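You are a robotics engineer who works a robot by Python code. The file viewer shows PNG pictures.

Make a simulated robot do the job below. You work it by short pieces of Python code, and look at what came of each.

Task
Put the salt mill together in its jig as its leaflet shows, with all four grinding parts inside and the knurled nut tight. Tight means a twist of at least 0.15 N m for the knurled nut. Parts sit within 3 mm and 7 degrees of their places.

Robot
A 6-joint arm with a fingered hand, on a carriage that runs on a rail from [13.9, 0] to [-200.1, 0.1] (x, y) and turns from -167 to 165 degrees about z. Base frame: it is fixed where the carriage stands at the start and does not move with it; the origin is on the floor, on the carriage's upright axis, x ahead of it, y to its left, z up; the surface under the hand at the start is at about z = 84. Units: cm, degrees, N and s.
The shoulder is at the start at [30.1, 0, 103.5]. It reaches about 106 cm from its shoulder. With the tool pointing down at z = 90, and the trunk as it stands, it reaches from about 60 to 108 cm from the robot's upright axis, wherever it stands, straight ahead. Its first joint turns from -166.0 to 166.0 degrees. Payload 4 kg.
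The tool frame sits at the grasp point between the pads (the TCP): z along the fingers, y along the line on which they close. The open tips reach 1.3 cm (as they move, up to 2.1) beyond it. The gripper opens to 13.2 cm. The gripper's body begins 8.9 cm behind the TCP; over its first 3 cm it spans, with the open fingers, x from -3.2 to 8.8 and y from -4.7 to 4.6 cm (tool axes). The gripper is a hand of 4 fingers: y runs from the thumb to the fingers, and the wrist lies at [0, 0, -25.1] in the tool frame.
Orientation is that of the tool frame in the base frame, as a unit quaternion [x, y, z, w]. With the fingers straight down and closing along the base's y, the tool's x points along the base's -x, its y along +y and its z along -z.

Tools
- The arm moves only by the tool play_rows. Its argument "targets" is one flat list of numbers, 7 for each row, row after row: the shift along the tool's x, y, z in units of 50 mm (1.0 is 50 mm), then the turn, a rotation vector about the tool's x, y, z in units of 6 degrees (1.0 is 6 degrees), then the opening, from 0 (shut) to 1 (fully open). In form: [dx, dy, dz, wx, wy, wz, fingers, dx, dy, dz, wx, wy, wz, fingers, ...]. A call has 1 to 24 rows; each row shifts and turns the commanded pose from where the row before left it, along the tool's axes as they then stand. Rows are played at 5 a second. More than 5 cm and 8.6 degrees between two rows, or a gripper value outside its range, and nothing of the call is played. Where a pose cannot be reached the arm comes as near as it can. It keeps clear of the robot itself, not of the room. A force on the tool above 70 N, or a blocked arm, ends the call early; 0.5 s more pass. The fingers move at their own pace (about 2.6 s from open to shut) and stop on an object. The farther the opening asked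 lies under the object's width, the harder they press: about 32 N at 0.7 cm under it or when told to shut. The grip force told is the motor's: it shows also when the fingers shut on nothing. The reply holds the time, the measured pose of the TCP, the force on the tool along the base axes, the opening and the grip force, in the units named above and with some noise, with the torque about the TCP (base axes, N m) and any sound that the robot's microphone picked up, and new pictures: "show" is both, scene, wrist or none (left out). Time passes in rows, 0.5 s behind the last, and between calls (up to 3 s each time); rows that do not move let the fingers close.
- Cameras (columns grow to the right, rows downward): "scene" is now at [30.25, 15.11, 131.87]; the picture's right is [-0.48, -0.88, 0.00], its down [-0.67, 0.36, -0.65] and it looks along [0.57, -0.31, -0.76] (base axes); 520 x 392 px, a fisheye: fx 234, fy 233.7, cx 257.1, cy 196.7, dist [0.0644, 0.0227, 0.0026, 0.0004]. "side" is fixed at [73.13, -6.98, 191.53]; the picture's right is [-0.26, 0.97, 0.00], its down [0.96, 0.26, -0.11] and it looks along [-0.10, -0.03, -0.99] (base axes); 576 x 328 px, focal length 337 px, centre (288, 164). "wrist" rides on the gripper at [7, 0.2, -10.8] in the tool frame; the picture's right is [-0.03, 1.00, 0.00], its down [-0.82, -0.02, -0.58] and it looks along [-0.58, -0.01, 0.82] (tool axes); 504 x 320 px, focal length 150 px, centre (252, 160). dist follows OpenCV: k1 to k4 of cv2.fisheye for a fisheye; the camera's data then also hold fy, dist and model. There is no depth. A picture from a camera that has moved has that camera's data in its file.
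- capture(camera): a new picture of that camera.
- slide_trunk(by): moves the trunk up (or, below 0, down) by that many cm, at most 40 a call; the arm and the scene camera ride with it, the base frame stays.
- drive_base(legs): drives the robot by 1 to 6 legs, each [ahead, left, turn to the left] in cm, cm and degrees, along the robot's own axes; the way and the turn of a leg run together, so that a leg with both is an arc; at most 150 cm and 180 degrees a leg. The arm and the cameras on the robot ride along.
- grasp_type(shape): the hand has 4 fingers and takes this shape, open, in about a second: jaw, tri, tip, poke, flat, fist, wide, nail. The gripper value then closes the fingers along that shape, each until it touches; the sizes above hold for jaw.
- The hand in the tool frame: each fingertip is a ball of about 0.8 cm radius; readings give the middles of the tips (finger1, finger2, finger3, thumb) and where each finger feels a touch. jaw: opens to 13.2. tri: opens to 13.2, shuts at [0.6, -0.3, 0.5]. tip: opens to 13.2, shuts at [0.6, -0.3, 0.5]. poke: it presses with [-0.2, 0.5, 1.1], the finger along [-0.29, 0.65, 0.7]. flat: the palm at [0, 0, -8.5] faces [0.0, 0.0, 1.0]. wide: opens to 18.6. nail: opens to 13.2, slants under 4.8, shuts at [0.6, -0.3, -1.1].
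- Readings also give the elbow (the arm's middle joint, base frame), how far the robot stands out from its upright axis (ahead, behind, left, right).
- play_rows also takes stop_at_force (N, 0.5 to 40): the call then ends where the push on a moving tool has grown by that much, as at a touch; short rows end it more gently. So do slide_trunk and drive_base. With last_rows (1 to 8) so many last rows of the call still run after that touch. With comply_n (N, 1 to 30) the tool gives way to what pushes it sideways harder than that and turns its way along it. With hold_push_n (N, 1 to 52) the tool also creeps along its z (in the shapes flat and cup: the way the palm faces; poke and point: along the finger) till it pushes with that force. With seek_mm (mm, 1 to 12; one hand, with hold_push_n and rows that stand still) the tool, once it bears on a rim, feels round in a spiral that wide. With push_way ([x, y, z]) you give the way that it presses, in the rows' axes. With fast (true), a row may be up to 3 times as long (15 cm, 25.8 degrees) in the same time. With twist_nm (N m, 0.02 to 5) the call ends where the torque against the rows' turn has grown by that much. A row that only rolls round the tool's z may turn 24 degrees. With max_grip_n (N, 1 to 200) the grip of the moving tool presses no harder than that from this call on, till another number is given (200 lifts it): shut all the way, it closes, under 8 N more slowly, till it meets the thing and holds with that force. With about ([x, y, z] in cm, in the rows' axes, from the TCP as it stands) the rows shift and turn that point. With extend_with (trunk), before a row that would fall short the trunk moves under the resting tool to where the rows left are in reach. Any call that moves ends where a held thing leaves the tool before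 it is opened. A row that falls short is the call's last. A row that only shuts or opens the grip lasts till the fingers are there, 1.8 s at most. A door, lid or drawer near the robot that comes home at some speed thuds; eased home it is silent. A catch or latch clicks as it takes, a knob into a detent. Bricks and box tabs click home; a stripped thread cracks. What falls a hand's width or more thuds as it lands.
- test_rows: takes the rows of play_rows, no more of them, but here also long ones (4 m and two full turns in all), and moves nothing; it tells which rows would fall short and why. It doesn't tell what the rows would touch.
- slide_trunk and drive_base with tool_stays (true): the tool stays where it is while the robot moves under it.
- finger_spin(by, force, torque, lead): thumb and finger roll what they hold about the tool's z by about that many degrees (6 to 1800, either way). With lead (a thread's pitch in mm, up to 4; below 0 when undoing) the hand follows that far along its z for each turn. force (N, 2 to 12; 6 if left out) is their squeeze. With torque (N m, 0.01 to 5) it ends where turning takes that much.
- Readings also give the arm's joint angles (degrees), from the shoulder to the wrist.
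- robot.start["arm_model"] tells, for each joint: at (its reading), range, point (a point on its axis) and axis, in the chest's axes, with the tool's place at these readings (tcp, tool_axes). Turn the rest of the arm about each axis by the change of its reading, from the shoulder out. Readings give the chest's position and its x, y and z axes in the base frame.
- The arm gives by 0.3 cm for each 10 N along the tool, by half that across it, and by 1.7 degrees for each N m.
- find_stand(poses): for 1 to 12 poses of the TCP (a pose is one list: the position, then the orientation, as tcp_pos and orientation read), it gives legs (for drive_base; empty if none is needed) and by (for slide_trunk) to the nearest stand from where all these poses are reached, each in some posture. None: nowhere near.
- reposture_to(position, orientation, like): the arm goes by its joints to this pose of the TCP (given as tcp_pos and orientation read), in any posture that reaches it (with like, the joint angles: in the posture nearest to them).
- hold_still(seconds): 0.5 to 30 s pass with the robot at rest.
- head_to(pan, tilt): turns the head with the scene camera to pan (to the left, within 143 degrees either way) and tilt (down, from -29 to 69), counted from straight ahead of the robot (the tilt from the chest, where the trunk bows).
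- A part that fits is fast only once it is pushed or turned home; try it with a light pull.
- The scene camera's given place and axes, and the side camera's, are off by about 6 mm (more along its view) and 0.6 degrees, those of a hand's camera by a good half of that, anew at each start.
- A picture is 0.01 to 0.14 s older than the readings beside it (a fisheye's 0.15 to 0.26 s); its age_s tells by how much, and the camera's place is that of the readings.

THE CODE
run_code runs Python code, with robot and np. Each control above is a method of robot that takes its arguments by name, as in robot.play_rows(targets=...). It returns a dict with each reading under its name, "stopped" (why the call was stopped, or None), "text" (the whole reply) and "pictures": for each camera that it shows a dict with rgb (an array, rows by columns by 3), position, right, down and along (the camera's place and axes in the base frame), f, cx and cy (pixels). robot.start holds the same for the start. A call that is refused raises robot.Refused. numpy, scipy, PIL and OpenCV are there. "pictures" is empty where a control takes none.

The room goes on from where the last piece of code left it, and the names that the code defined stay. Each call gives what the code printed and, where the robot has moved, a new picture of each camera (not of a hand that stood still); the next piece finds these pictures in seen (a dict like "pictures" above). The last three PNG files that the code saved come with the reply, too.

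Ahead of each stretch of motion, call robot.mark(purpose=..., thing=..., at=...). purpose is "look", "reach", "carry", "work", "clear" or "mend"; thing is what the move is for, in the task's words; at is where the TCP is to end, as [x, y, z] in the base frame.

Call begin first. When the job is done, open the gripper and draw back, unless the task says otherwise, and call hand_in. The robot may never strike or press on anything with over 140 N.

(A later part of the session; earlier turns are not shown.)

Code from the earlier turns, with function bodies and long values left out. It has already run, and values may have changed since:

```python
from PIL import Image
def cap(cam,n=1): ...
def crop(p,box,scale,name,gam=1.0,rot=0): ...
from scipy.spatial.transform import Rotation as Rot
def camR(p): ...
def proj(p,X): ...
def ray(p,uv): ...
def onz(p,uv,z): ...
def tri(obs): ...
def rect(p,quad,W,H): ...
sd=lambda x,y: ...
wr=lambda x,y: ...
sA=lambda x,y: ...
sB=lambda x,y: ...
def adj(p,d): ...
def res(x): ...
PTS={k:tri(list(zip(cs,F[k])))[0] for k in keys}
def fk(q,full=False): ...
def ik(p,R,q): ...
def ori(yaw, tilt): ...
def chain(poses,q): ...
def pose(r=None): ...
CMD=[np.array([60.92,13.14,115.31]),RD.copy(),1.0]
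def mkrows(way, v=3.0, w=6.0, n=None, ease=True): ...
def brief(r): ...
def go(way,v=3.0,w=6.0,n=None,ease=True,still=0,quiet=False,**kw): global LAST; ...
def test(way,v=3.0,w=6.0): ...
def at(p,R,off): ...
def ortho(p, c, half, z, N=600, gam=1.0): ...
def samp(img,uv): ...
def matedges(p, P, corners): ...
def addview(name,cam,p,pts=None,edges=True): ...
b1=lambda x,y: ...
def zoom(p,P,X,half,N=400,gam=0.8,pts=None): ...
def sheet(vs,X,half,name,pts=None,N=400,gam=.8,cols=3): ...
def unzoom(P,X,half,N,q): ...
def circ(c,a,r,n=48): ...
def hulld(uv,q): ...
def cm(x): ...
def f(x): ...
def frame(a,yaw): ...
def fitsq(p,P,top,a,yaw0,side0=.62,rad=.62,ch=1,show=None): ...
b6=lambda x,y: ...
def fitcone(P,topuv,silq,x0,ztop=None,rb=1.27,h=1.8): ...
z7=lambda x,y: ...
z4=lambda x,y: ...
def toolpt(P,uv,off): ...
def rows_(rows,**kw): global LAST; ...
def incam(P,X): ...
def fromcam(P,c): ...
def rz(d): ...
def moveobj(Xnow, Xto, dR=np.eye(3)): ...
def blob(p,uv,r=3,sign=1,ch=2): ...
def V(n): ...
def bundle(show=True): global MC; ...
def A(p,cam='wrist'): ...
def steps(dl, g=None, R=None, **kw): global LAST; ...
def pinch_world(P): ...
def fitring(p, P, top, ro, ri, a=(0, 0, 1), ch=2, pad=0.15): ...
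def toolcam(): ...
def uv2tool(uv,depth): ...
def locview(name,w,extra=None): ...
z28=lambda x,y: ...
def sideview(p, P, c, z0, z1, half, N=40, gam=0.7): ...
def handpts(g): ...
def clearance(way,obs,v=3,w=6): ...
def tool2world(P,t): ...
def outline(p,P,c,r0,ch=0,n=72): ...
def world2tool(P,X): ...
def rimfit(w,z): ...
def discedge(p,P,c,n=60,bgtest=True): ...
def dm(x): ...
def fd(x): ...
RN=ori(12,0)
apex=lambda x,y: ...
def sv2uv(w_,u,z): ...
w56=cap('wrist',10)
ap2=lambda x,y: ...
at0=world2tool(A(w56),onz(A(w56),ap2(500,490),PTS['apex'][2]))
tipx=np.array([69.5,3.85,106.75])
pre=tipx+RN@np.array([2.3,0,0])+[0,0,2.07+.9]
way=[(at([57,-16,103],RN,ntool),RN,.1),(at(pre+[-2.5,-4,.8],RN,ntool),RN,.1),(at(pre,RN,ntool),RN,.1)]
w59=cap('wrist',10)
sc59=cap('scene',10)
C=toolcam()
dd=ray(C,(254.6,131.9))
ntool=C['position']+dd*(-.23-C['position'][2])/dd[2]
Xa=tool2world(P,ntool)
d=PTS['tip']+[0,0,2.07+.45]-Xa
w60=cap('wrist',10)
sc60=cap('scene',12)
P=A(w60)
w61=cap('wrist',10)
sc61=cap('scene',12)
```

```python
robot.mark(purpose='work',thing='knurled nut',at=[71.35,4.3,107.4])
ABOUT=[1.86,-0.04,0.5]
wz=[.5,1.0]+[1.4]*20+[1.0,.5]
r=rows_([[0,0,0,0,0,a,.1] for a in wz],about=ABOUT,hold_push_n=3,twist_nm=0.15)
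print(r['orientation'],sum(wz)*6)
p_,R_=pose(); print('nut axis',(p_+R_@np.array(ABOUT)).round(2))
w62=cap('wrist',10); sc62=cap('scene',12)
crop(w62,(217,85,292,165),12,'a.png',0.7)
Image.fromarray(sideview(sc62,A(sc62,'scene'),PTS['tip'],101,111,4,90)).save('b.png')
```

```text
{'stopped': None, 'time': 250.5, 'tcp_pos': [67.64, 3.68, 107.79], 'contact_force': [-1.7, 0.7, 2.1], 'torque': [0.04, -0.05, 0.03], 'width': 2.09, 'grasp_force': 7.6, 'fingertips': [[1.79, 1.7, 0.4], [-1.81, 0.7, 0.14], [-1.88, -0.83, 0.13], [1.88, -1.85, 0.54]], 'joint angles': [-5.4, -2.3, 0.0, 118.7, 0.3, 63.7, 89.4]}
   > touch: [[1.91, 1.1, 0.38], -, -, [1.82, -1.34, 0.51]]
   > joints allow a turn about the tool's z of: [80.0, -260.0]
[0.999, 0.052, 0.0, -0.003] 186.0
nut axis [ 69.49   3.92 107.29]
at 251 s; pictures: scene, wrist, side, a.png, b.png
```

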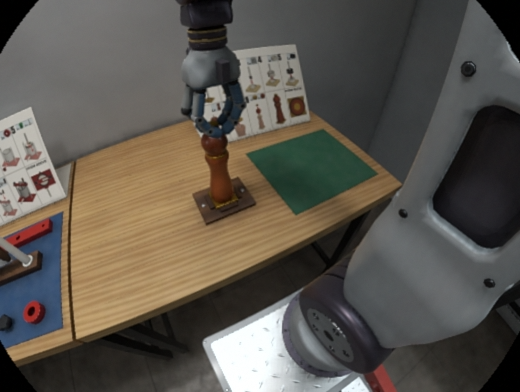

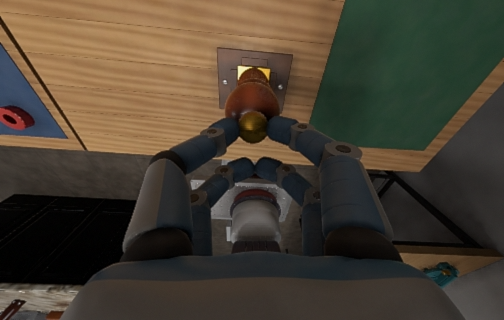

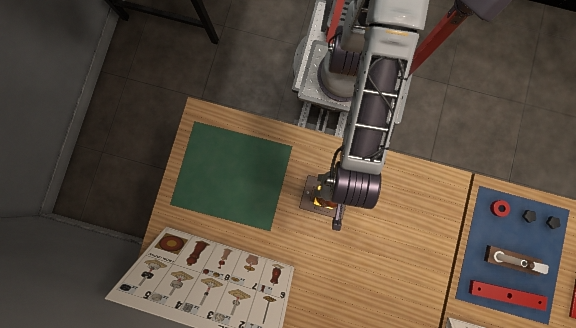

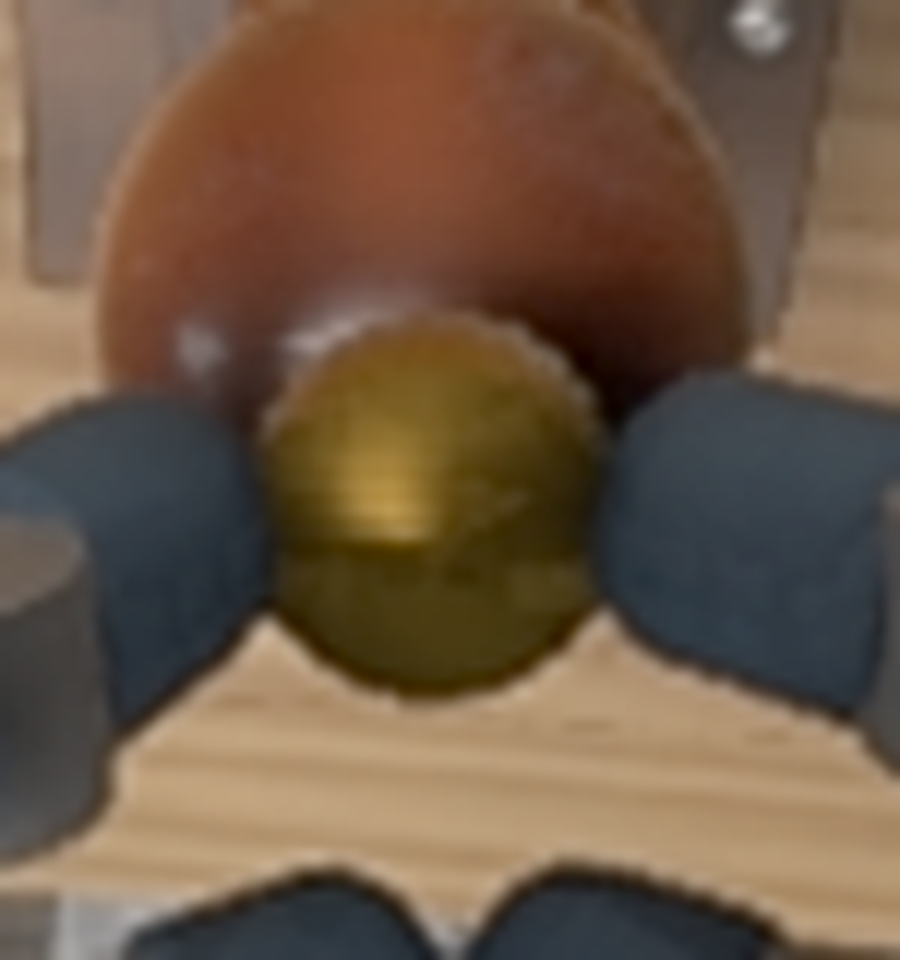

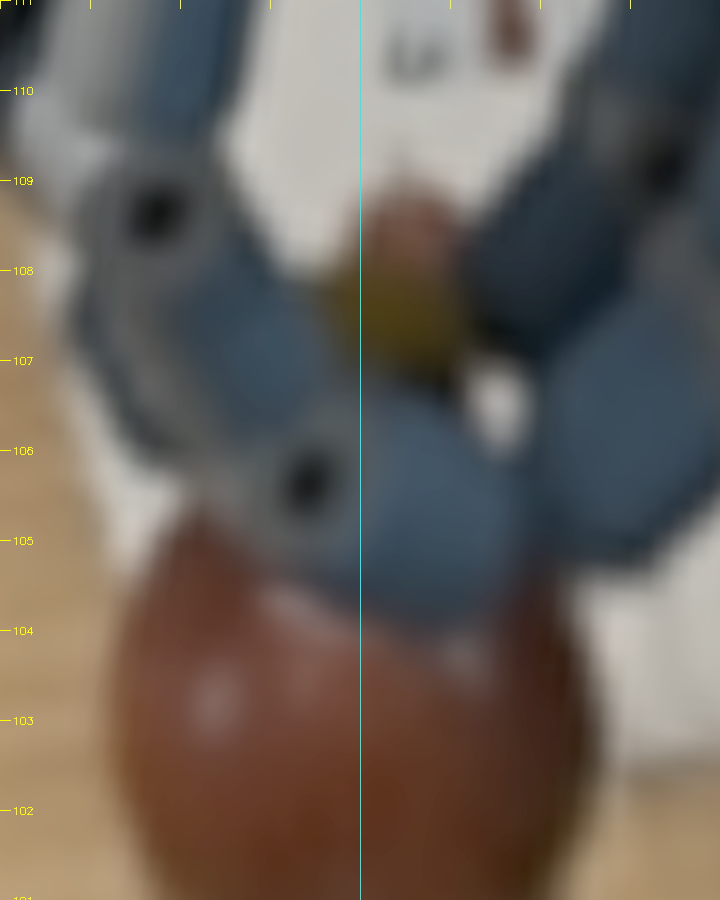

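```python
r=robot.finger_spin(by=120,force=6,torque=0.1,lead=0.8); LAST=r; print(r['text'])
w63=cap('wrist',10); sc63=cap('scene',12)
crop(w63,(207,85,302,175),10,'a.png',0.7)
Image.fromarray(sideview(sc63,A(sc63,'scene'),PTS['tip'],101,111,4,90)).save('b.png')
```

```text
time: 267.2
tcp_pos: [67.75, 3.43, 107.86]
orientation: [0.999, 0.053, -0.002, -0.006]
contact_force: [0.3, 0.3, 0.3]
mean force: [-0.29, 0.5, 0.11]
torque: [-0.02, 0.02, 0.03]
width: 2.97
grasp_force: 0.0
shape: tip
fingertips: [[1.82, 2.41, 0.45], [-1.78, 2.32, 0.51], [-1.71, -2.34, 0.54], [1.86, -2.27, 0.59]]
joint angles: [-4.8, -2.3, 0.0, 118.4, 0.7, 64.0, 88.3]
elbow: [32.38, 0.12, 145.9]
trunk travel left (down, up): [-35.0, 27.8]
robot x, y, heading: [0.05, -0.14, -0.1]
stands out: [77.3, 223.1, 24.5, 23.8]
chest position: [30.12, 0.08, 103.43]
chest axes: [[1.0, 0.0, 0.0], [0.0, 1.0, 0.0], [0.0, 0.0, 1.0]]
head pan, tilt: [-28.5, 49.2]
fingers rolled: 120.0
strokes: 2
at 267 s; pictures: scene, wrist, side, a.png, b.png
```

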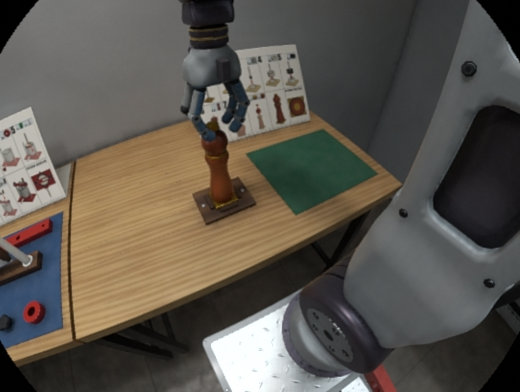

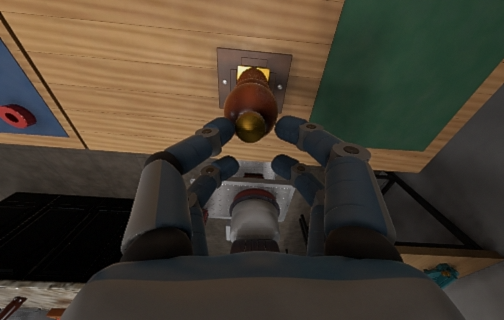

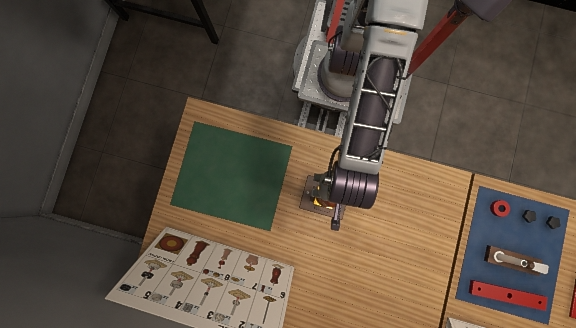

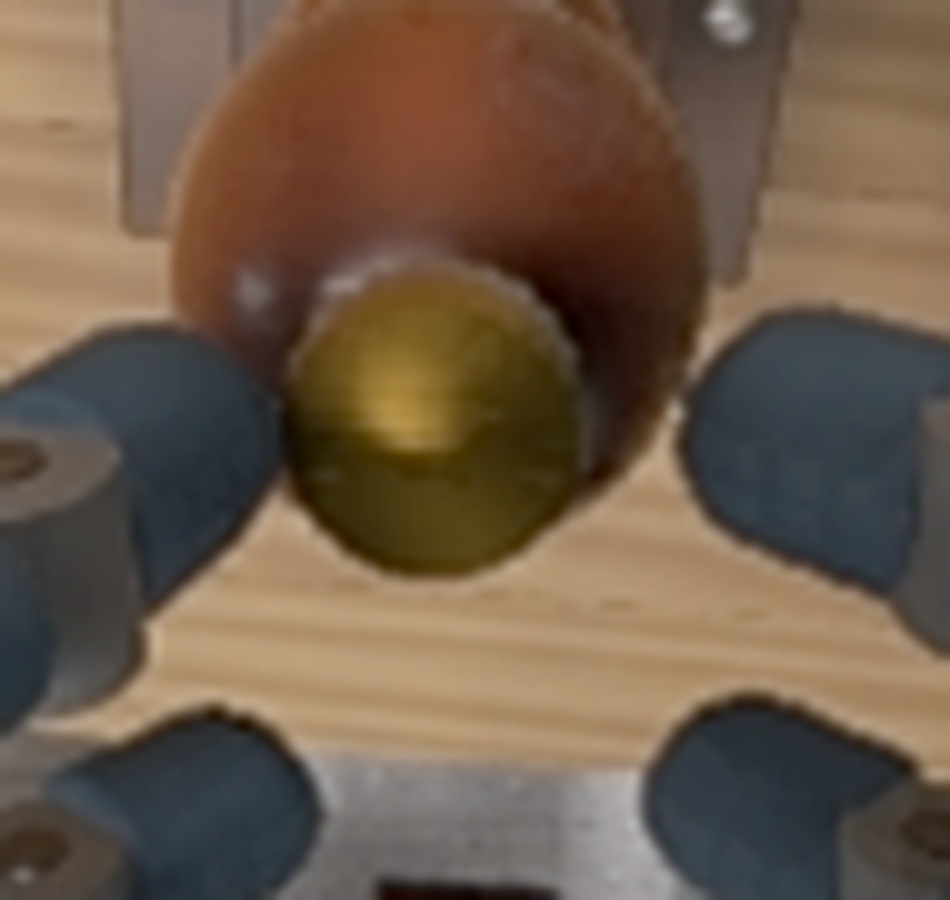

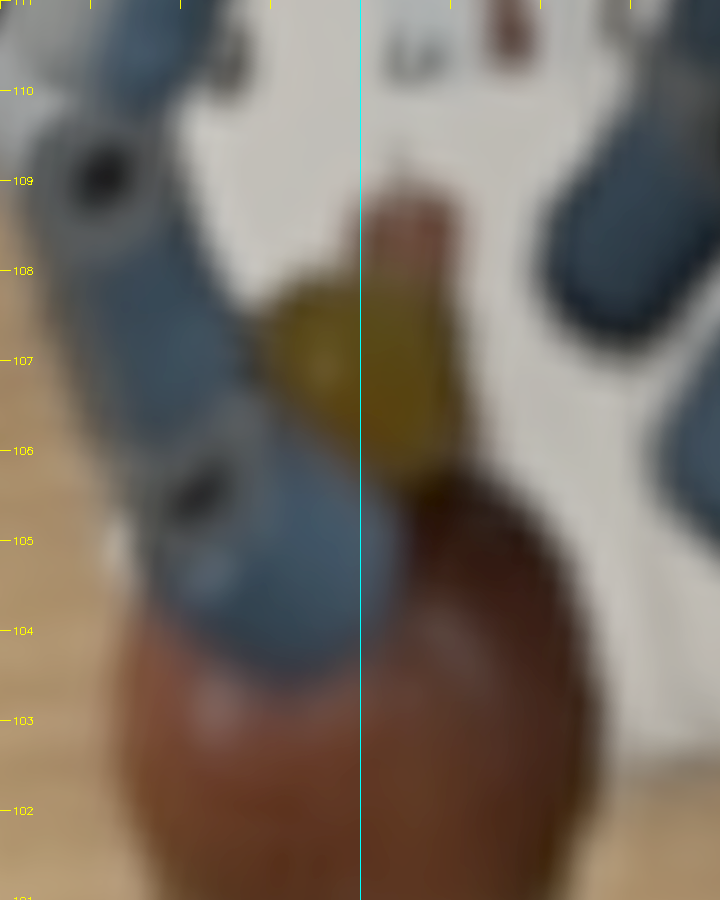

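```python
def nutaxis(r=None):
    p_,R_=pose(r); return p_+R_@np.array(ABOUT)
def tq(r):
    p_,R_=pose(r); arm=(R_@np.array(ABOUT))/100
    import re
    m=re.search(r'mean force: \[(.*?)\]',r['text']); Fv=np.array([float(x) for x in m.group(1).split(',')]) if m else np.array(r['contact_force'])
    return round(float((np.array(r['torque'])-np.cross(arm,Fv))[2]),3)
def ramp(total,step):
    n=int(np.ceil(abs(total)/step))+2; s=np.ones(n); s[[0,-1]]=1/3; s[[1,-2]]=2/3
    return s/s.sum()*total/6
p_,R_=pose()
Rv=ori(-174,0); rv=np.degrees(Rot.from_matrix(R_.T@Rv).as_rotvec())/6; print(rv*6)
first=[0,-.30/5,.3/5,rv[0]*.7,rv[1]*.7,-1.0,.29]
back=[[0,0,0,0,0,a,.29] for a in ramp(-240,23)[1:]]
print(sum(b[5] for b in back)*6-6)
r=rows_([first]+back,about=ABOUT); print(nutaxis())
w64=cap('wrist',10); sc64=cap('scene',12)
crop(w64,(207,85,302,175),10,'a.png',0.7)
Image.fromarray(sideview(sc64,A(sc64,'scene'),PTS['tip'],101,111,4,90)).save('b.png')
```

```text
[-0.69830959  0.19280485  0.07373691]
-238.72727272727275
Traceback (most recent call last):
  File "code90", line 17, in <module>
    r=rows_([first]+back,about=ABOUT); print(nutaxis())
  File "code24", line 4, in rows_
    r=robot.play_rows(targets=[float(x) for x in np.ravel(rows)],**kw); LAST=r; CMD[2]=float(rows[-1][6]); brief(r); return r
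Refused: row 2 steps farther than a row can; nothing moved
at 267 s; pictures: scene, wrist, side
```

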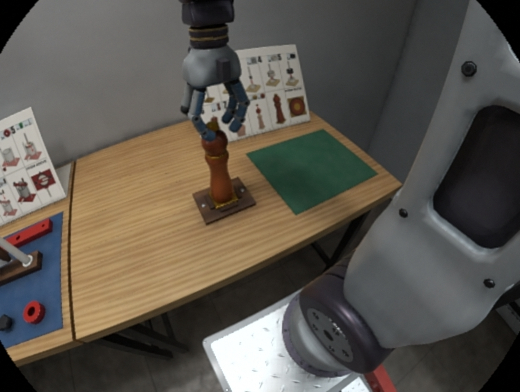

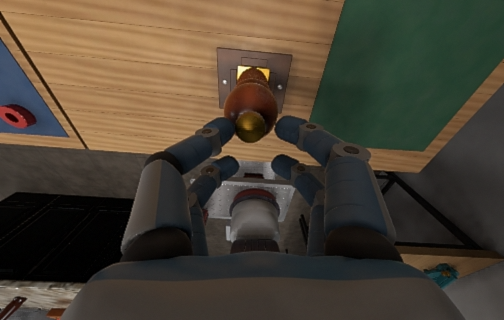

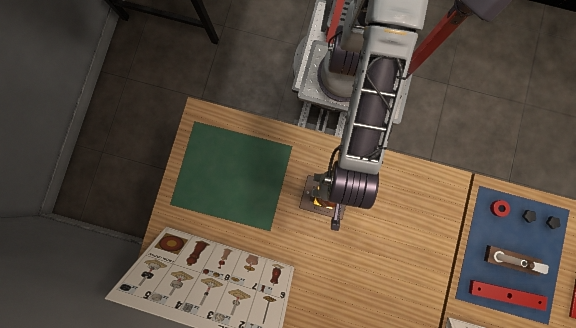

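```python
back=[[0,0,0,0,0,a,.3] for a in ramp(-244,17)[1:]]
first[6]=.3
print(sum(b[5] for b in back)*6-6)
r=rows_([first]+back,about=ABOUT,fast=True); print(nutaxis())
w64=cap('wrist',10); sc64=cap('scene',12)
crop(w64,(207,85,302,175),10,'a.png',0.7)
Image.fromarray(sideview(sc64,A(sc64,'scene'),PTS['tip'],101,111,4,90)).save('b.png')
```

```text
-244.57777777777778
{'stopped': None, 'time': 271.1, 'tcp_pos': [70.14, 5.61, 107.57], 'contact_force': [-0.3, -0.7, -0.4], 'torque': [-0.01, 0.0, 0.04], 'width': 3.81, 'grasp_force': 0.1, 'fingertips': [[1.77, 2.77, 0.47], [-1.84, 2.93, 0.48], [-1.77, -2.83, 0.48], [1.91, -2.73, 0.61]], 'joint angles': [-8.3, 1.2, 0.0, 115.0, -0.2, 63.7, -152.4]}
   > joints allow a turn about the tool's z of: [320.0, -20.0]
[ 69.56668726   3.8388599  107.07444452]
at 271 s; pictures: scene, wrist, side, a.png, b.png
```

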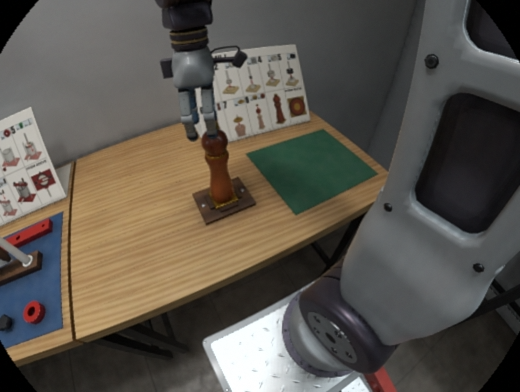

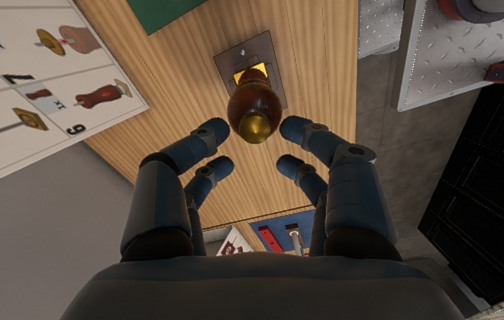

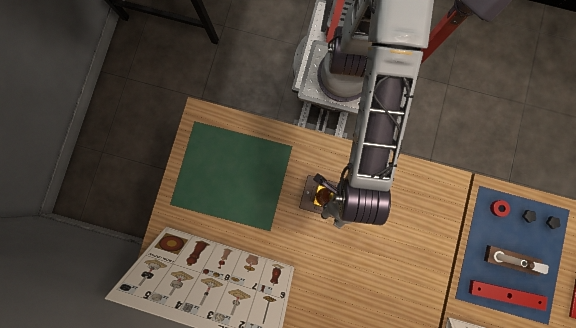

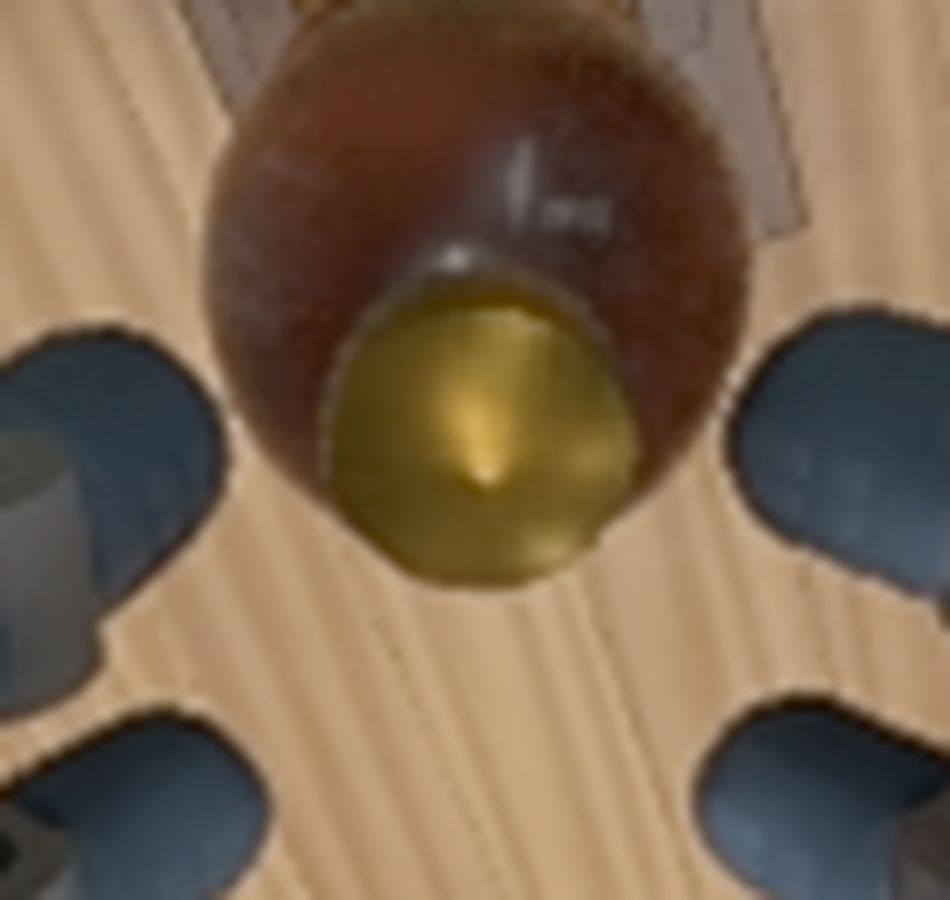

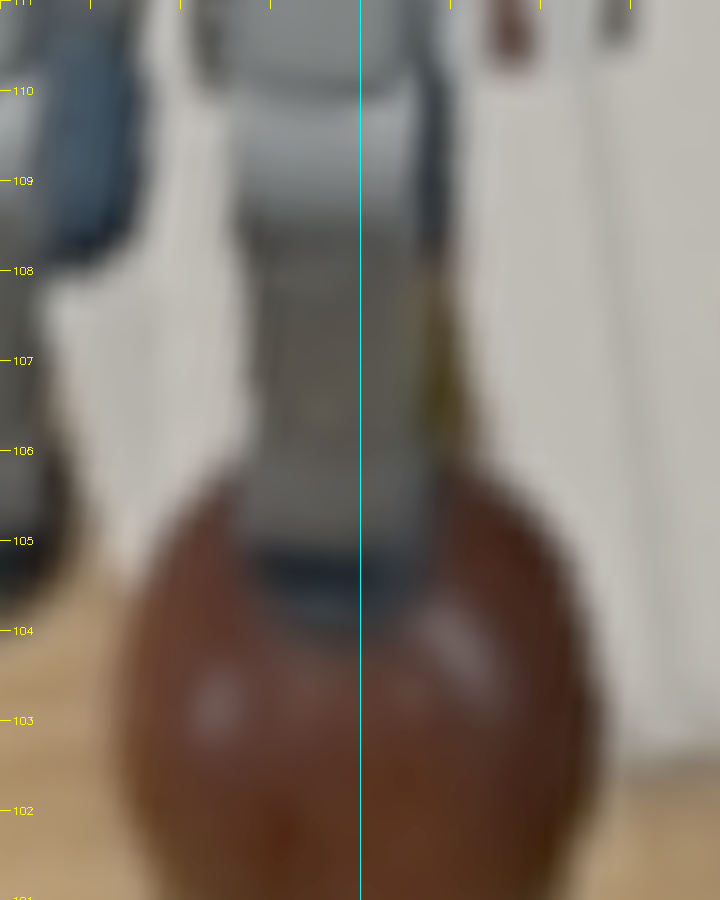

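```python
print(LAST['text'] if isinstance(LAST,dict) and 'text' in LAST else type(LAST))
w=cap('wrist',3)
crop(w,(190,70,320,190),6,'w0.png')
sc=cap('scene',3)
from PIL import Image
img=sideview(sc,A(sc,'scene'),PTS['tip'],102,111,4,700)
Image.fromarray(np.asarray(img).astype(np.uint8)).save('s0.png')
```

```text
time: 271.1
tcp_pos: [70.14, 5.61, 107.57]
orientation: [-0.579, 0.815, -0.002, 0.0]
contact_force: [-0.3, -0.7, -0.4]
torque: [-0.01, 0.0, 0.04]
width: 3.81
grasp_force: 0.1
shape: tip
fingertips: [[1.77, 2.77, 0.47], [-1.84, 2.93, 0.48], [-1.77, -2.83, 0.48], [1.91, -2.73, 0.61]]
joint angles: [-8.3, 1.2, 0.0, 115.0, -0.2, 63.7, -152.4]
elbow: [35.13, 0.74, 145.94]
joints allow a turn about the tool's z of: [320.0, -20.0]
trunk travel left (down, up): [-35.0, 27.8]
robot x, y, heading: [0.05, -0.14, -0.1]
stands out: [77.1, 223.1, 24.5, 23.8]
chest position: [30.11, 0.08, 103.43]
chest axes: [[1.0, 0.0, 0.0], [0.0, 1.0, 0.0], [0.0, 0.0, 1.0]]
head pan, tilt: [-28.5, 49.2]
at 271 s; pictures: w0.png
```

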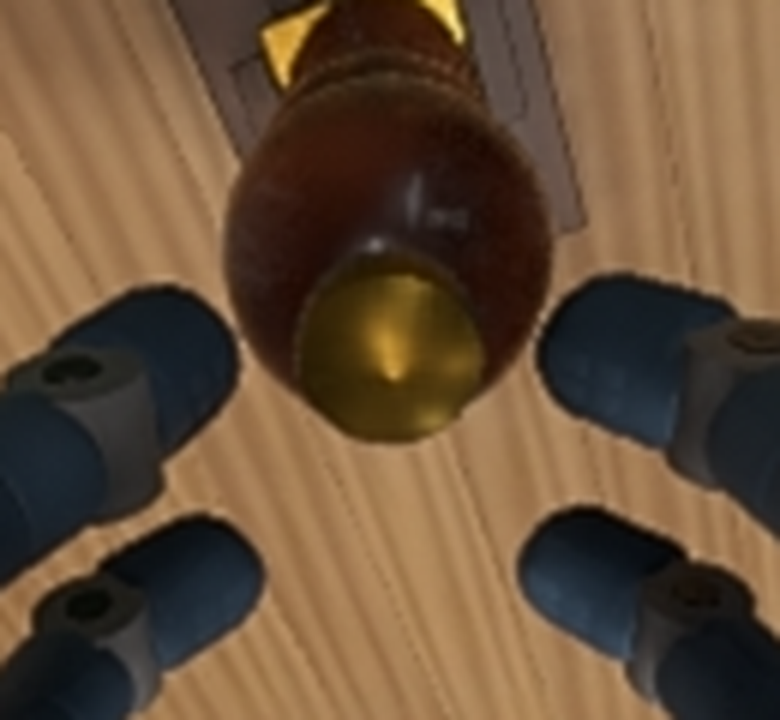

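```python
import os; print(os.getcwd(), os.path.exists('s0.png'), np.asarray(img).shape)
Image.fromarray(np.asarray(img).astype(np.uint8)).save('s1.png')
```

```text
/workdir/runs/start0 True (6300, 5600, 3)
at 271 s; pictures: none, as the robot has not moved
```

```python
os.remove('s0.png'); os.remove('s1.png')
def sv(name='s0.png',n=4,z0=102,z1=111,half=4,N=70):
    sc=cap('scene',n)
    Image.fromarray(sideview(sc,A(sc,'scene'),PTS['tip'],z0,z1,half,N)).save(name); return sc
sc=sv()
```

```text
at 271 s; pictures: s0.png
```

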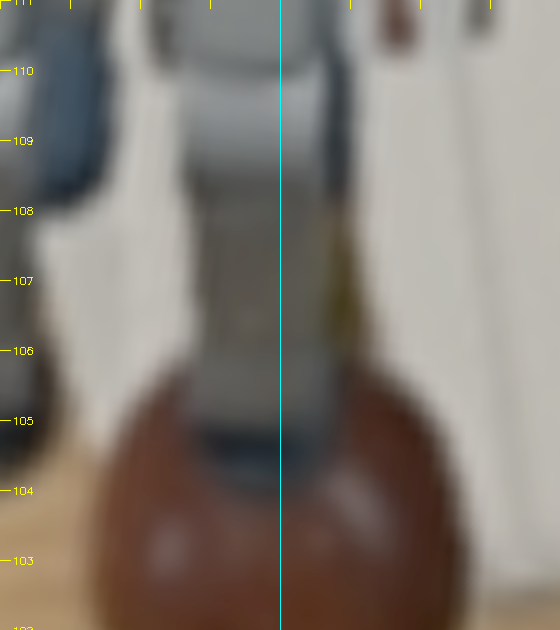

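```python
robot.mark(purpose='work',thing='knurled nut',at=[70.3,5.5,107.5])
r=rows_([[0,0,0,0,0,0,.1]],max_grip_n=12)
z0=r['tcp_pos'][2]
def turn(total,tw=.15,push=3,g=.1):
    w=ramp(total,8.3); out=None
    for part in (w[:24],w[24:]):
        if len(part)==0: break
        out=rows_([[0,0,0,0,0,a,g] for a in part],about=ABOUT,hold_push_n=push,twist_nm=tw)
        print('axis',nutaxis(out).round(2),'tq',tq(out))
        if out['stopped']: break
    return out
print(nutaxis(r).round(2))
r=turn(310)
w=cap('wrist',2); crop(w,(190,70,320,190),5,'w0.png'); sc=sv()
```

```text
{'stopped': None, 'time': 272.4, 'tcp_pos': [70.19, 5.71, 107.61], 'contact_force': [1.5, -0.2, -0.1], 'torque': [0.01, 0.0, 0.06], 'width': 1.65, 'grasp_force': 11.7, 'fingertips': [[1.76, 1.85, 0.54], [-1.82, 0.57, 0.19], [-1.77, -0.54, 0.08], [1.98, -1.68, 0.48]], 'joint angles': [-8.2, 1.3, 0.0, 115.1, -0.2, 63.6, -152.3]}
   > mean force: [0.33, 0.11, -0.09]
   > touch: [[1.93, 1.29, 0.44], -, -, [1.91, -1.11, 0.46]]
   > joints allow a turn about the tool's z of: [320.0, -20.0]
[ 69.61   3.94 107.11]
{'stopped': None, 'time': 277.8, 'tcp_pos': [68.58, 2.36, 107.42], 'contact_force': [-1.1, 0.4, 2.6], 'torque': [0.06, 0.0, 0.06], 'width': 1.59, 'grasp_force': 11.9, 'fingertips': [[1.76, 1.85, 0.54], [-1.82, 0.57, 0.19], [-1.77, -0.54, 0.08], [1.98, -1.68, 0.48]], 'joint angles': [-3.3, -1.1, 0.0, 117.9, 0.3, 62.9, 30.3]}
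   > touch: [[1.82, 1.34, 0.47], -, -, [1.95, -1.19, 0.5]]
   > joints allow a turn about the tool's z of: [140.0, -200.0]
axis [ 69.39   4.04 106.93] tq 0.038
{'stopped': None, 'time': 281.5, 'tcp_pos': [68.62, 5.52, 107.38], 'contact_force': [0.8, 1.4, 3.5], 'torque': [-0.06, -0.05, 0.05], 'width': 1.58, 'grasp_force': 12.3, 'fingertips': [[1.76, 1.85, 0.54], [-1.82, 0.57, 0.19], [-1.77, -0.54, 0.08], [1.98, -1.68, 0.48]], 'joint angles': [-8.2, -0.7, 0.0, 117.5, 0.0, 63.1, 157.7]}
   > touch: [[1.78, 1.25, 0.47], -, -, [1.87, -1.23, 0.41]]
   > joints allow a turn about the tool's z of: [10.0, -330.0]
axis [ 69.6    3.94 106.88] tq 0.024
at 282 s; pictures: scene, wrist, side, w0.png, s0.png
```

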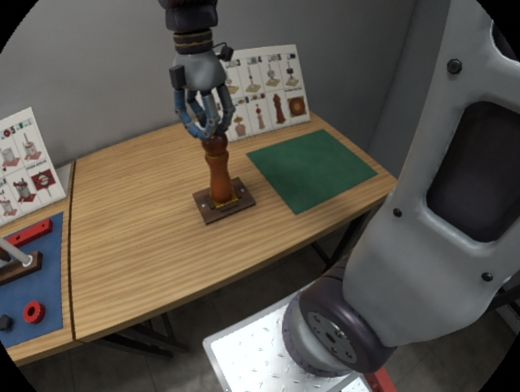

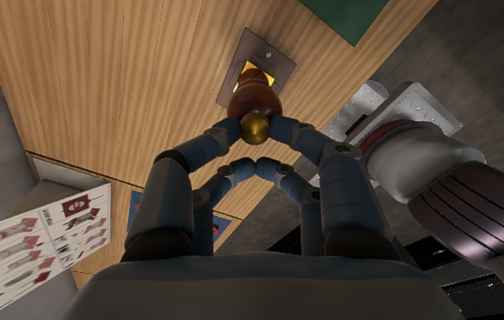

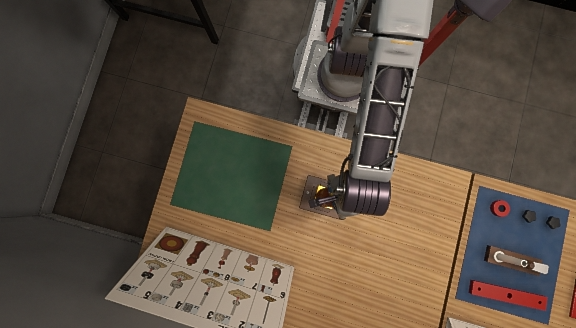

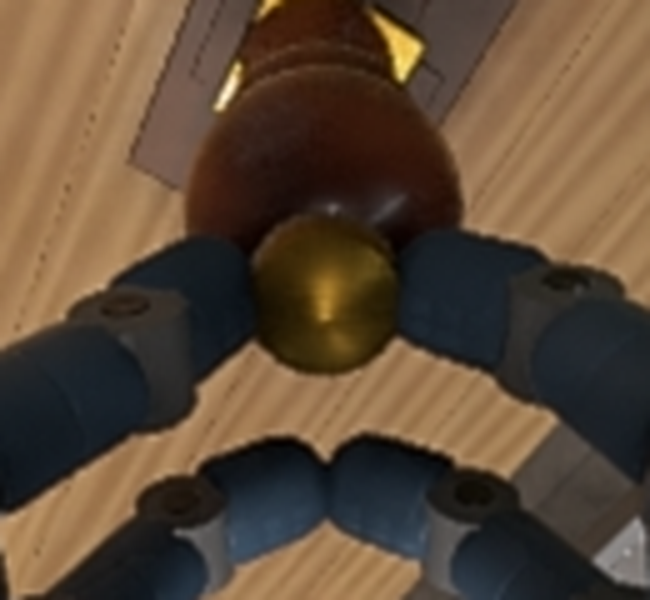

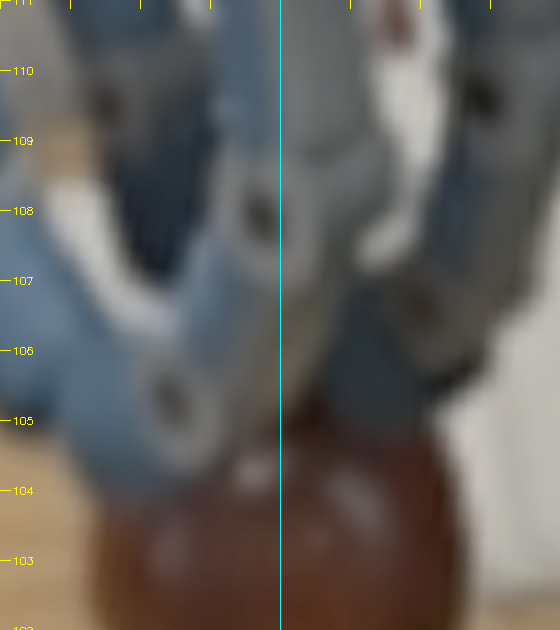

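```python
def rewind(total,up=.06):
    w=ramp(-total,17)
    rows=[[0,0,0,0,0,0,.3]]+[[0,0,-up/5/len(w),0,0,a,.3] for a in w]
    r=rows_(rows,about=ABOUT,fast=True); print('axis',nutaxis(r).round(2)); return r
robot.mark(purpose='work',thing='knurled nut',at=[70.15,5.6,107.4])
r=rewind(310)
w=cap('wrist',2); crop(w,(190,70,320,190),5,'w0.png')
```

```text
{'stopped': None, 'time': 287.3, 'tcp_pos': [70.06, 5.95, 107.38], 'contact_force': [0.0, -0.6, -0.3], 'torque': [0.0, 0.02, 0.04], 'width': 3.91, 'grasp_force': 0.1, 'fingertips': [[1.8, 2.8, 0.53], [-1.8, 2.76, 0.45], [-1.81, -2.7, 0.46], [1.87, -2.82, 0.49]], 'joint angles': [-8.3, 1.4, 0.0, 115.3, 0.0, 63.3, -152.4]}
   > joints allow a turn about the tool's z of: [320.0, -20.0]
axis [ 69.48   4.18 106.88]
at 287 s; pictures: scene, wrist, side, w0.png
```

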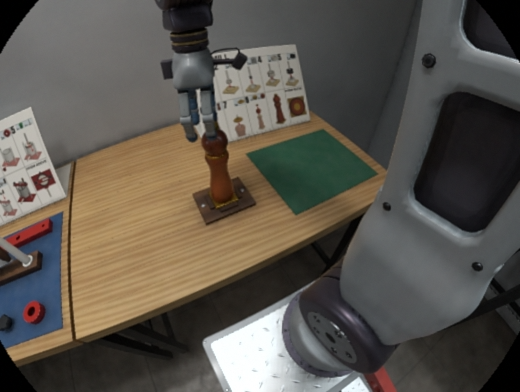

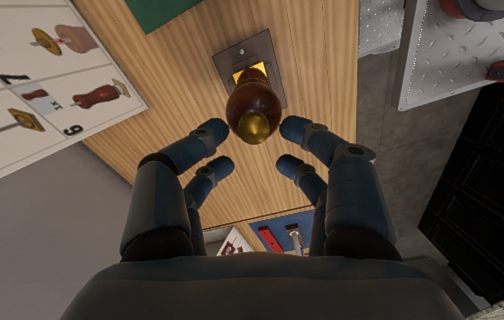

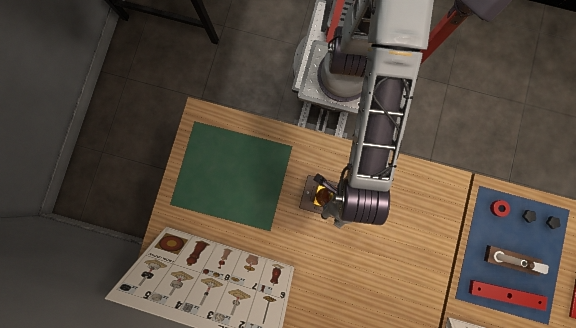

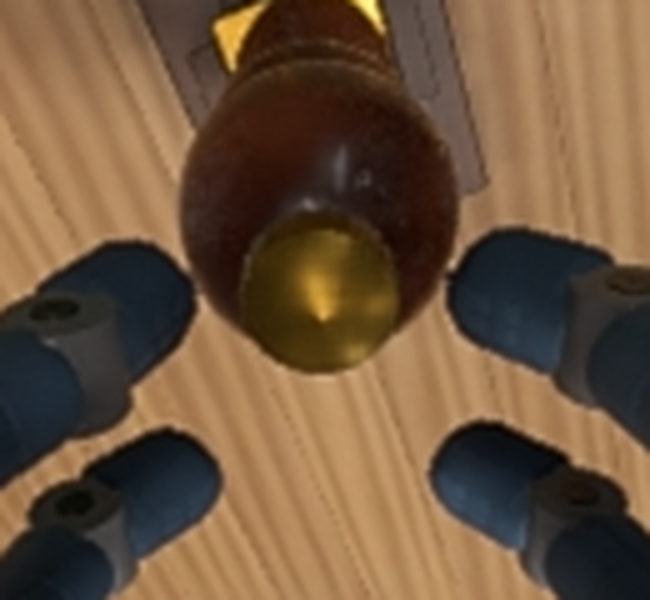

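```python
robot.mark(purpose='work',thing='knurled nut',at=[68.6,5.5,107.25])
r=rows_([[0,0,0,0,0,0,.1]],max_grip_n=12)
r=turn(310)
w=cap('wrist',2); crop(w,(190,70,320,190),5,'w0.png')
```

```text
{'stopped': None, 'time': 288.7, 'tcp_pos': [70.08, 5.96, 107.34], 'contact_force': [0.5, 1.2, 0.5], 'torque': [0.01, -0.02, 0.02], 'width': 1.74, 'grasp_force': 9.9, 'fingertips': [[1.82, 1.88, 0.5], [-1.8, 0.61, 0.07], [-1.81, -0.64, 0.21], [1.79, -1.73, 0.55]], 'joint angles': [-8.3, 1.4, 0.0, 115.3, 0.0, 63.2, -152.3]}
   > mean force: [0.33, 0.11, 0.16]
   > touch: [[1.92, 1.27, 0.44], -, -, [2.03, -1.28, 0.48]]
   > joints allow a turn about the tool's z of: [320.0, -20.0]
{'stopped': None, 'time': 294.0, 'tcp_pos': [68.72, 2.23, 107.24], 'contact_force': [-1.8, -1.5, 1.2], 'torque': [0.03, 0.01, 0.03], 'width': 1.74, 'grasp_force': 12.0, 'fingertips': [[1.82, 1.88, 0.5], [-1.8, 0.61, 0.07], [-1.78, -0.61, 0.11], [1.79, -1.73, 0.55]], 'joint angles': [-3.3, -0.7, 0.0, 117.9, 0.0, 63.0, 30.3]}
   > touch: [[1.94, 1.34, 0.52], -, -, [1.87, -1.32, 0.53]]
   > joints allow a turn about the tool's z of: [140.0, -200.0]
axis [ 69.53   3.9  106.73] tq 0.012
{'stopped': None, 'time': 297.8, 'tcp_pos': [68.43, 5.68, 107.16], 'contact_force': [-1.0, 1.9, 2.2], 'torque': [-0.06, -0.02, 0.02], 'width': 1.72, 'grasp_force': 11.7, 'fingertips': [[1.82, 1.88, 0.5], [-1.8, 0.61, 0.07], [-1.78, -0.61, 0.11], [1.9, -1.71, 0.54]], 'joint angles': [-8.6, -0.7, 0.0, 118.0, -0.3, 62.5, 158.1]}
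   > touch: [[2.0, 1.31, 0.51], -, -, [1.94, -1.27, 0.53]]
   > joints allow a turn about the tool's z of: [10.0, -330.0]
axis [ 69.41   4.1  106.67] tq 0.017
at 298 s; pictures: scene, wrist, side, w0.png
```

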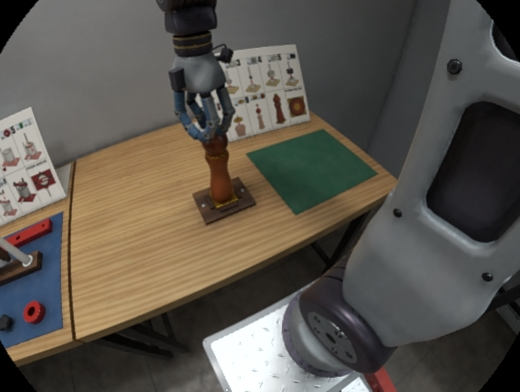

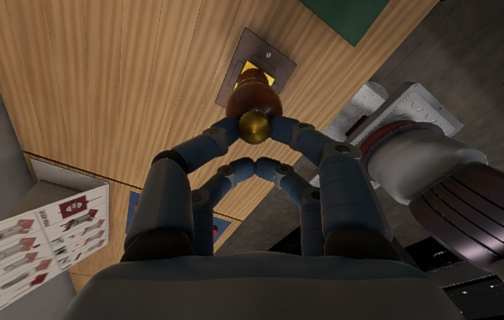

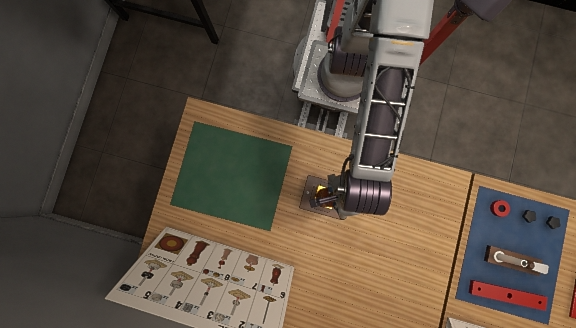

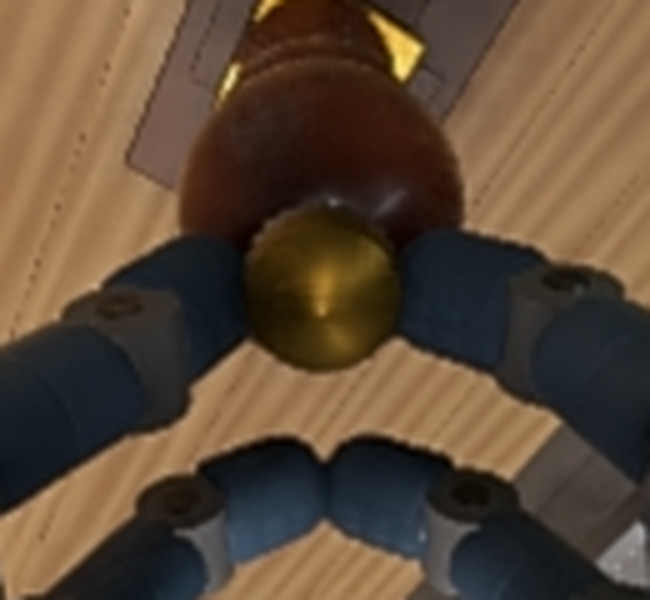

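```python
robot.mark(purpose='work',thing='knurled nut',at=[68.5,5.6,107.1])
r=rewind(310,up=.15)
w=cap('wrist',2); crop(w,(190,70,320,190),5,'w0.png')
ax=nutaxis(r)
if np.linalg.norm(ax[:2]-np.array([69.52,4.0]))<.45:
    r=rows_([[0,0,0,0,0,0,.1]],max_grip_n=12)
    r=turn(310)
    w=cap('wrist',2); crop(w,(190,70,320,190),5,'w1.png')
```

```text
{'stopped': None, 'time': 303.6, 'tcp_pos': [70.18, 5.76, 107.28], 'contact_force': [-0.4, 0.2, -0.7], 'torque': [0.0, 0.04, -0.03], 'width': 3.95, 'grasp_force': 0.0, 'fingertips': [[1.75, 2.81, 0.52], [-1.73, 2.77, 0.5], [-1.81, -2.68, 0.5], [1.9, -2.82, 0.71]], 'joint angles': [-8.2, 1.4, 0.0, 115.4, -0.2, 63.2, -152.4]}
   > joints allow a turn about the tool's z of: [320.0, -20.0]
axis [ 69.61   3.99 106.79]
{'stopped': None, 'time': 304.8, 'tcp_pos': [70.18, 5.75, 107.24], 'contact_force': [1.2, -0.8, -0.6], 'torque': [0.02, 0.0, 0.0], 'width': 1.76, 'grasp_force': 11.8, 'fingertips': [[1.81, 1.77, 0.53], [-1.76, 0.67, -0.01], [-1.8, -0.54, 0.13], [1.93, -1.73, 0.53]], 'joint angles': [-8.2, 1.5, 0.0, 115.4, -0.2, 63.1, -152.2]}
   > mean force: [0.28, 0.03, 0.34]
   > touch: [[1.88, 1.17, 0.48], -, -, [1.79, -1.21, 0.53]]
   > joints allow a turn about the tool's z of: [320.0, -20.0]
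{'stopped': None, 'time': 310.0, 'tcp_pos': [68.66, 2.38, 107.21], 'contact_force': [-1.8, 0.1, 1.2], 'torque': [0.02, 0.01, 0.04], 'width': 1.59, 'grasp_force': 11.9, 'fingertips': [[1.81, 1.77, 0.53], [-1.77, 0.58, 0.14], [-1.8, -0.54, 0.13], [1.93, -1.73, 0.53]], 'joint angles': [-3.5, -0.8, 0.0, 118.0, -0.1, 62.8, 30.7]}
   > touch: [[1.87, 1.2, 0.45], -, -, [1.71, -1.16, 0.47]]
   > joints allow a turn about the tool's z of: [140.0, -200.0]
axis [ 69.47   4.05 106.7 ] tq 0.009
{'stopped': None, 'time': 313.7, 'tcp_pos': [68.54, 5.57, 107.1], 'contact_force': [0.5, 0.7, 2.9], 'torque': [-0.02, -0.04, 0.07], 'width': 1.57, 'grasp_force': 11.4, 'fingertips': [[1.81, 1.77, 0.53], [-1.77, 0.58, 0.14], [-1.8, -0.54, 0.13], [1.93, -1.73, 0.53]], 'joint angles': [-8.3, -0.6, 0.0, 117.9, -0.2, 62.5, 157.9]}
   > touch: [[1.94, 1.13, 0.44], -, -, [1.76, -1.21, 0.48]]
   > joints allow a turn about the tool's z of: [10.0, -330.0]
axis [ 69.52   3.99 106.6 ] tq 0.055
at 314 s; pictures: scene, wrist, side, w0.png, w1.png
```

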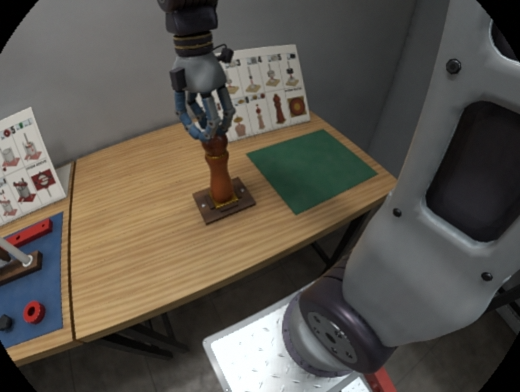

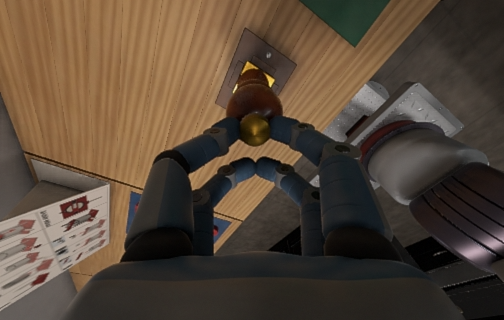

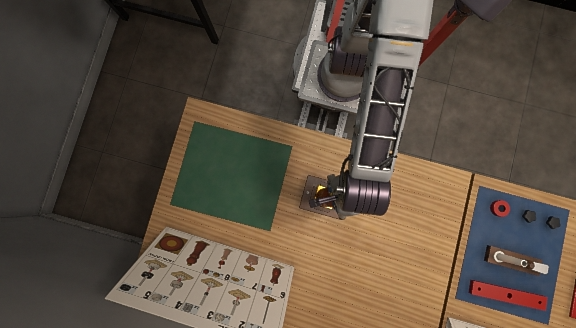

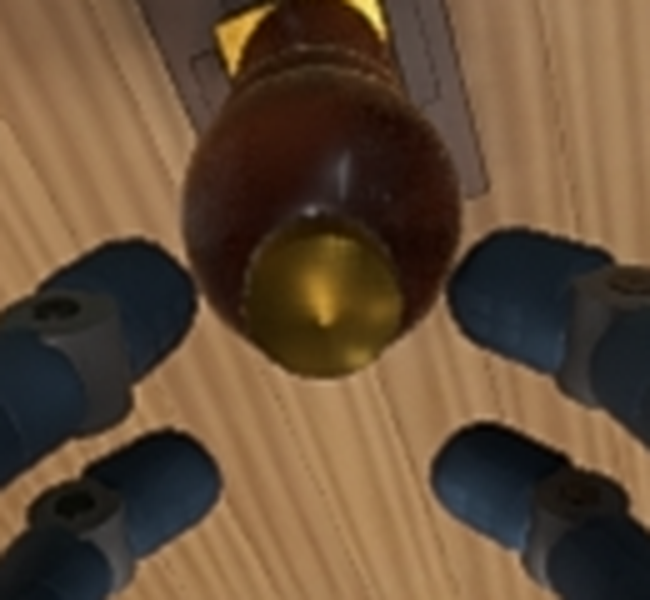

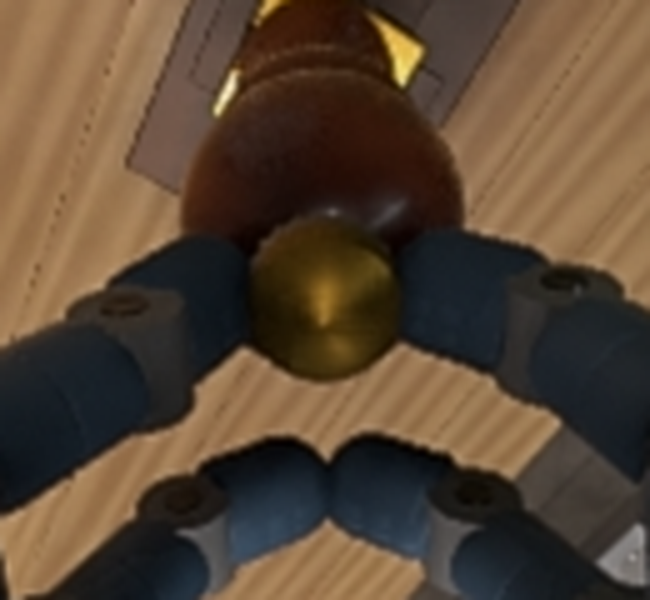

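```python
def cycle(up=.12,total=310):
    r=rewind(total,up=up)
    w=cap('wrist',2); crop(w,(190,70,320,190),5,'w0.png')
    ax=nutaxis(r)
    if np.linalg.norm(ax[:2]-np.array([69.52,4.0]))<.45:
        r=rows_([[0,0,0,0,0,0,.1]],max_grip_n=12)
        r=turn(310)
        w=cap('wrist',2); crop(w,(190,70,320,190),5,'w1.png')
    return r
robot.mark(purpose='work',thing='knurled nut',at=[68.5,5.6,107.05])
r=cycle()
```

```text
{'stopped': None, 'time': 319.6, 'tcp_pos': [70.09, 5.71, 107.13], 'contact_force': [0.6, 0.3, 1.0], 'torque': [0.0, 0.03, 0.0], 'width': 3.8, 'grasp_force': 0.0, 'fingertips': [[1.8, 2.81, 0.5], [-1.77, 2.77, 0.48], [-1.79, -2.62, 0.48], [1.89, -2.8, 0.56]], 'joint angles': [-8.1, 1.5, 0.0, 115.4, 0.1, 63.0, -152.7]}
   > joints allow a turn about the tool's z of: [320.0, -20.0]
axis [ 69.51   3.94 106.63]
{'stopped': None, 'time': 321.1, 'tcp_pos': [70.05, 5.7, 107.11], 'contact_force': [0.5, 0.1, -0.1], 'torque': [0.02, 0.0, 0.03], 'width': 1.7, 'grasp_force': 12.0, 'fingertips': [[1.73, 1.83, 0.49], [-1.74, 0.6, 0.11], [-1.76, -0.53, 0.09], [1.92, -1.72, 0.47]], 'joint angles': [-8.1, 1.4, 0.0, 115.5, 0.1, 62.9, -152.6]}
   > mean force: [0.47, -0.21, 0.17]
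   > touch: [[1.76, 1.28, 0.48], -, -, [1.88, -1.2, 0.5]]
   > joints allow a turn about the tool's z of: [320.0, -20.0]
{'stopped': None, 'time': 326.4, 'tcp_pos': [68.6, 2.36, 107.08], 'contact_force': [-3.2, -0.9, 1.8], 'torque': [0.05, 0.02, 0.08], 'width': 1.7, 'grasp_force': 12.2, 'fingertips': [[1.73, 1.83, 0.49], [-1.74, 0.6, 0.11], [-1.76, -0.53, 0.09], [1.92, -1.72, 0.47]], 'joint angles': [-3.3, -0.9, 0.0, 118.4, 0.1, 62.2, 30.5]}
   > touch: [[1.76, 1.3, 0.45], -, -, [1.83, -1.18, 0.5]]
   > joints allow a turn about the tool's z of: [140.0, -200.0]
axis [ 69.42   4.03 106.59] tq 0.034
{'stopped': None, 'time': 330.1, 'tcp_pos': [68.61, 5.67, 106.93], 'contact_force': [0.3, 0.1, 3.8], 'torque': [-0.06, -0.03, 0.05], 'width': 1.69, 'grasp_force': 12.1, 'fingertips': [[1.73, 1.83, 0.49], [-1.74, 0.6, 0.11], [-1.76, -0.53, 0.09], [1.8, -1.65, 0.48]], 'joint angles': [-8.3, -0.6, 0.0, 118.1, -0.1, 62.3, 157.8]}
   > touch: [[1.77, 1.27, 0.51], -, -, [1.87, -1.16, 0.52]]
   > joints allow a turn about the tool's z of: [10.0, -330.0]
axis [ 69.59   4.09 106.44] tq 0.044
at 330 s; pictures: scene, wrist, side, w0.png, w1.png
```

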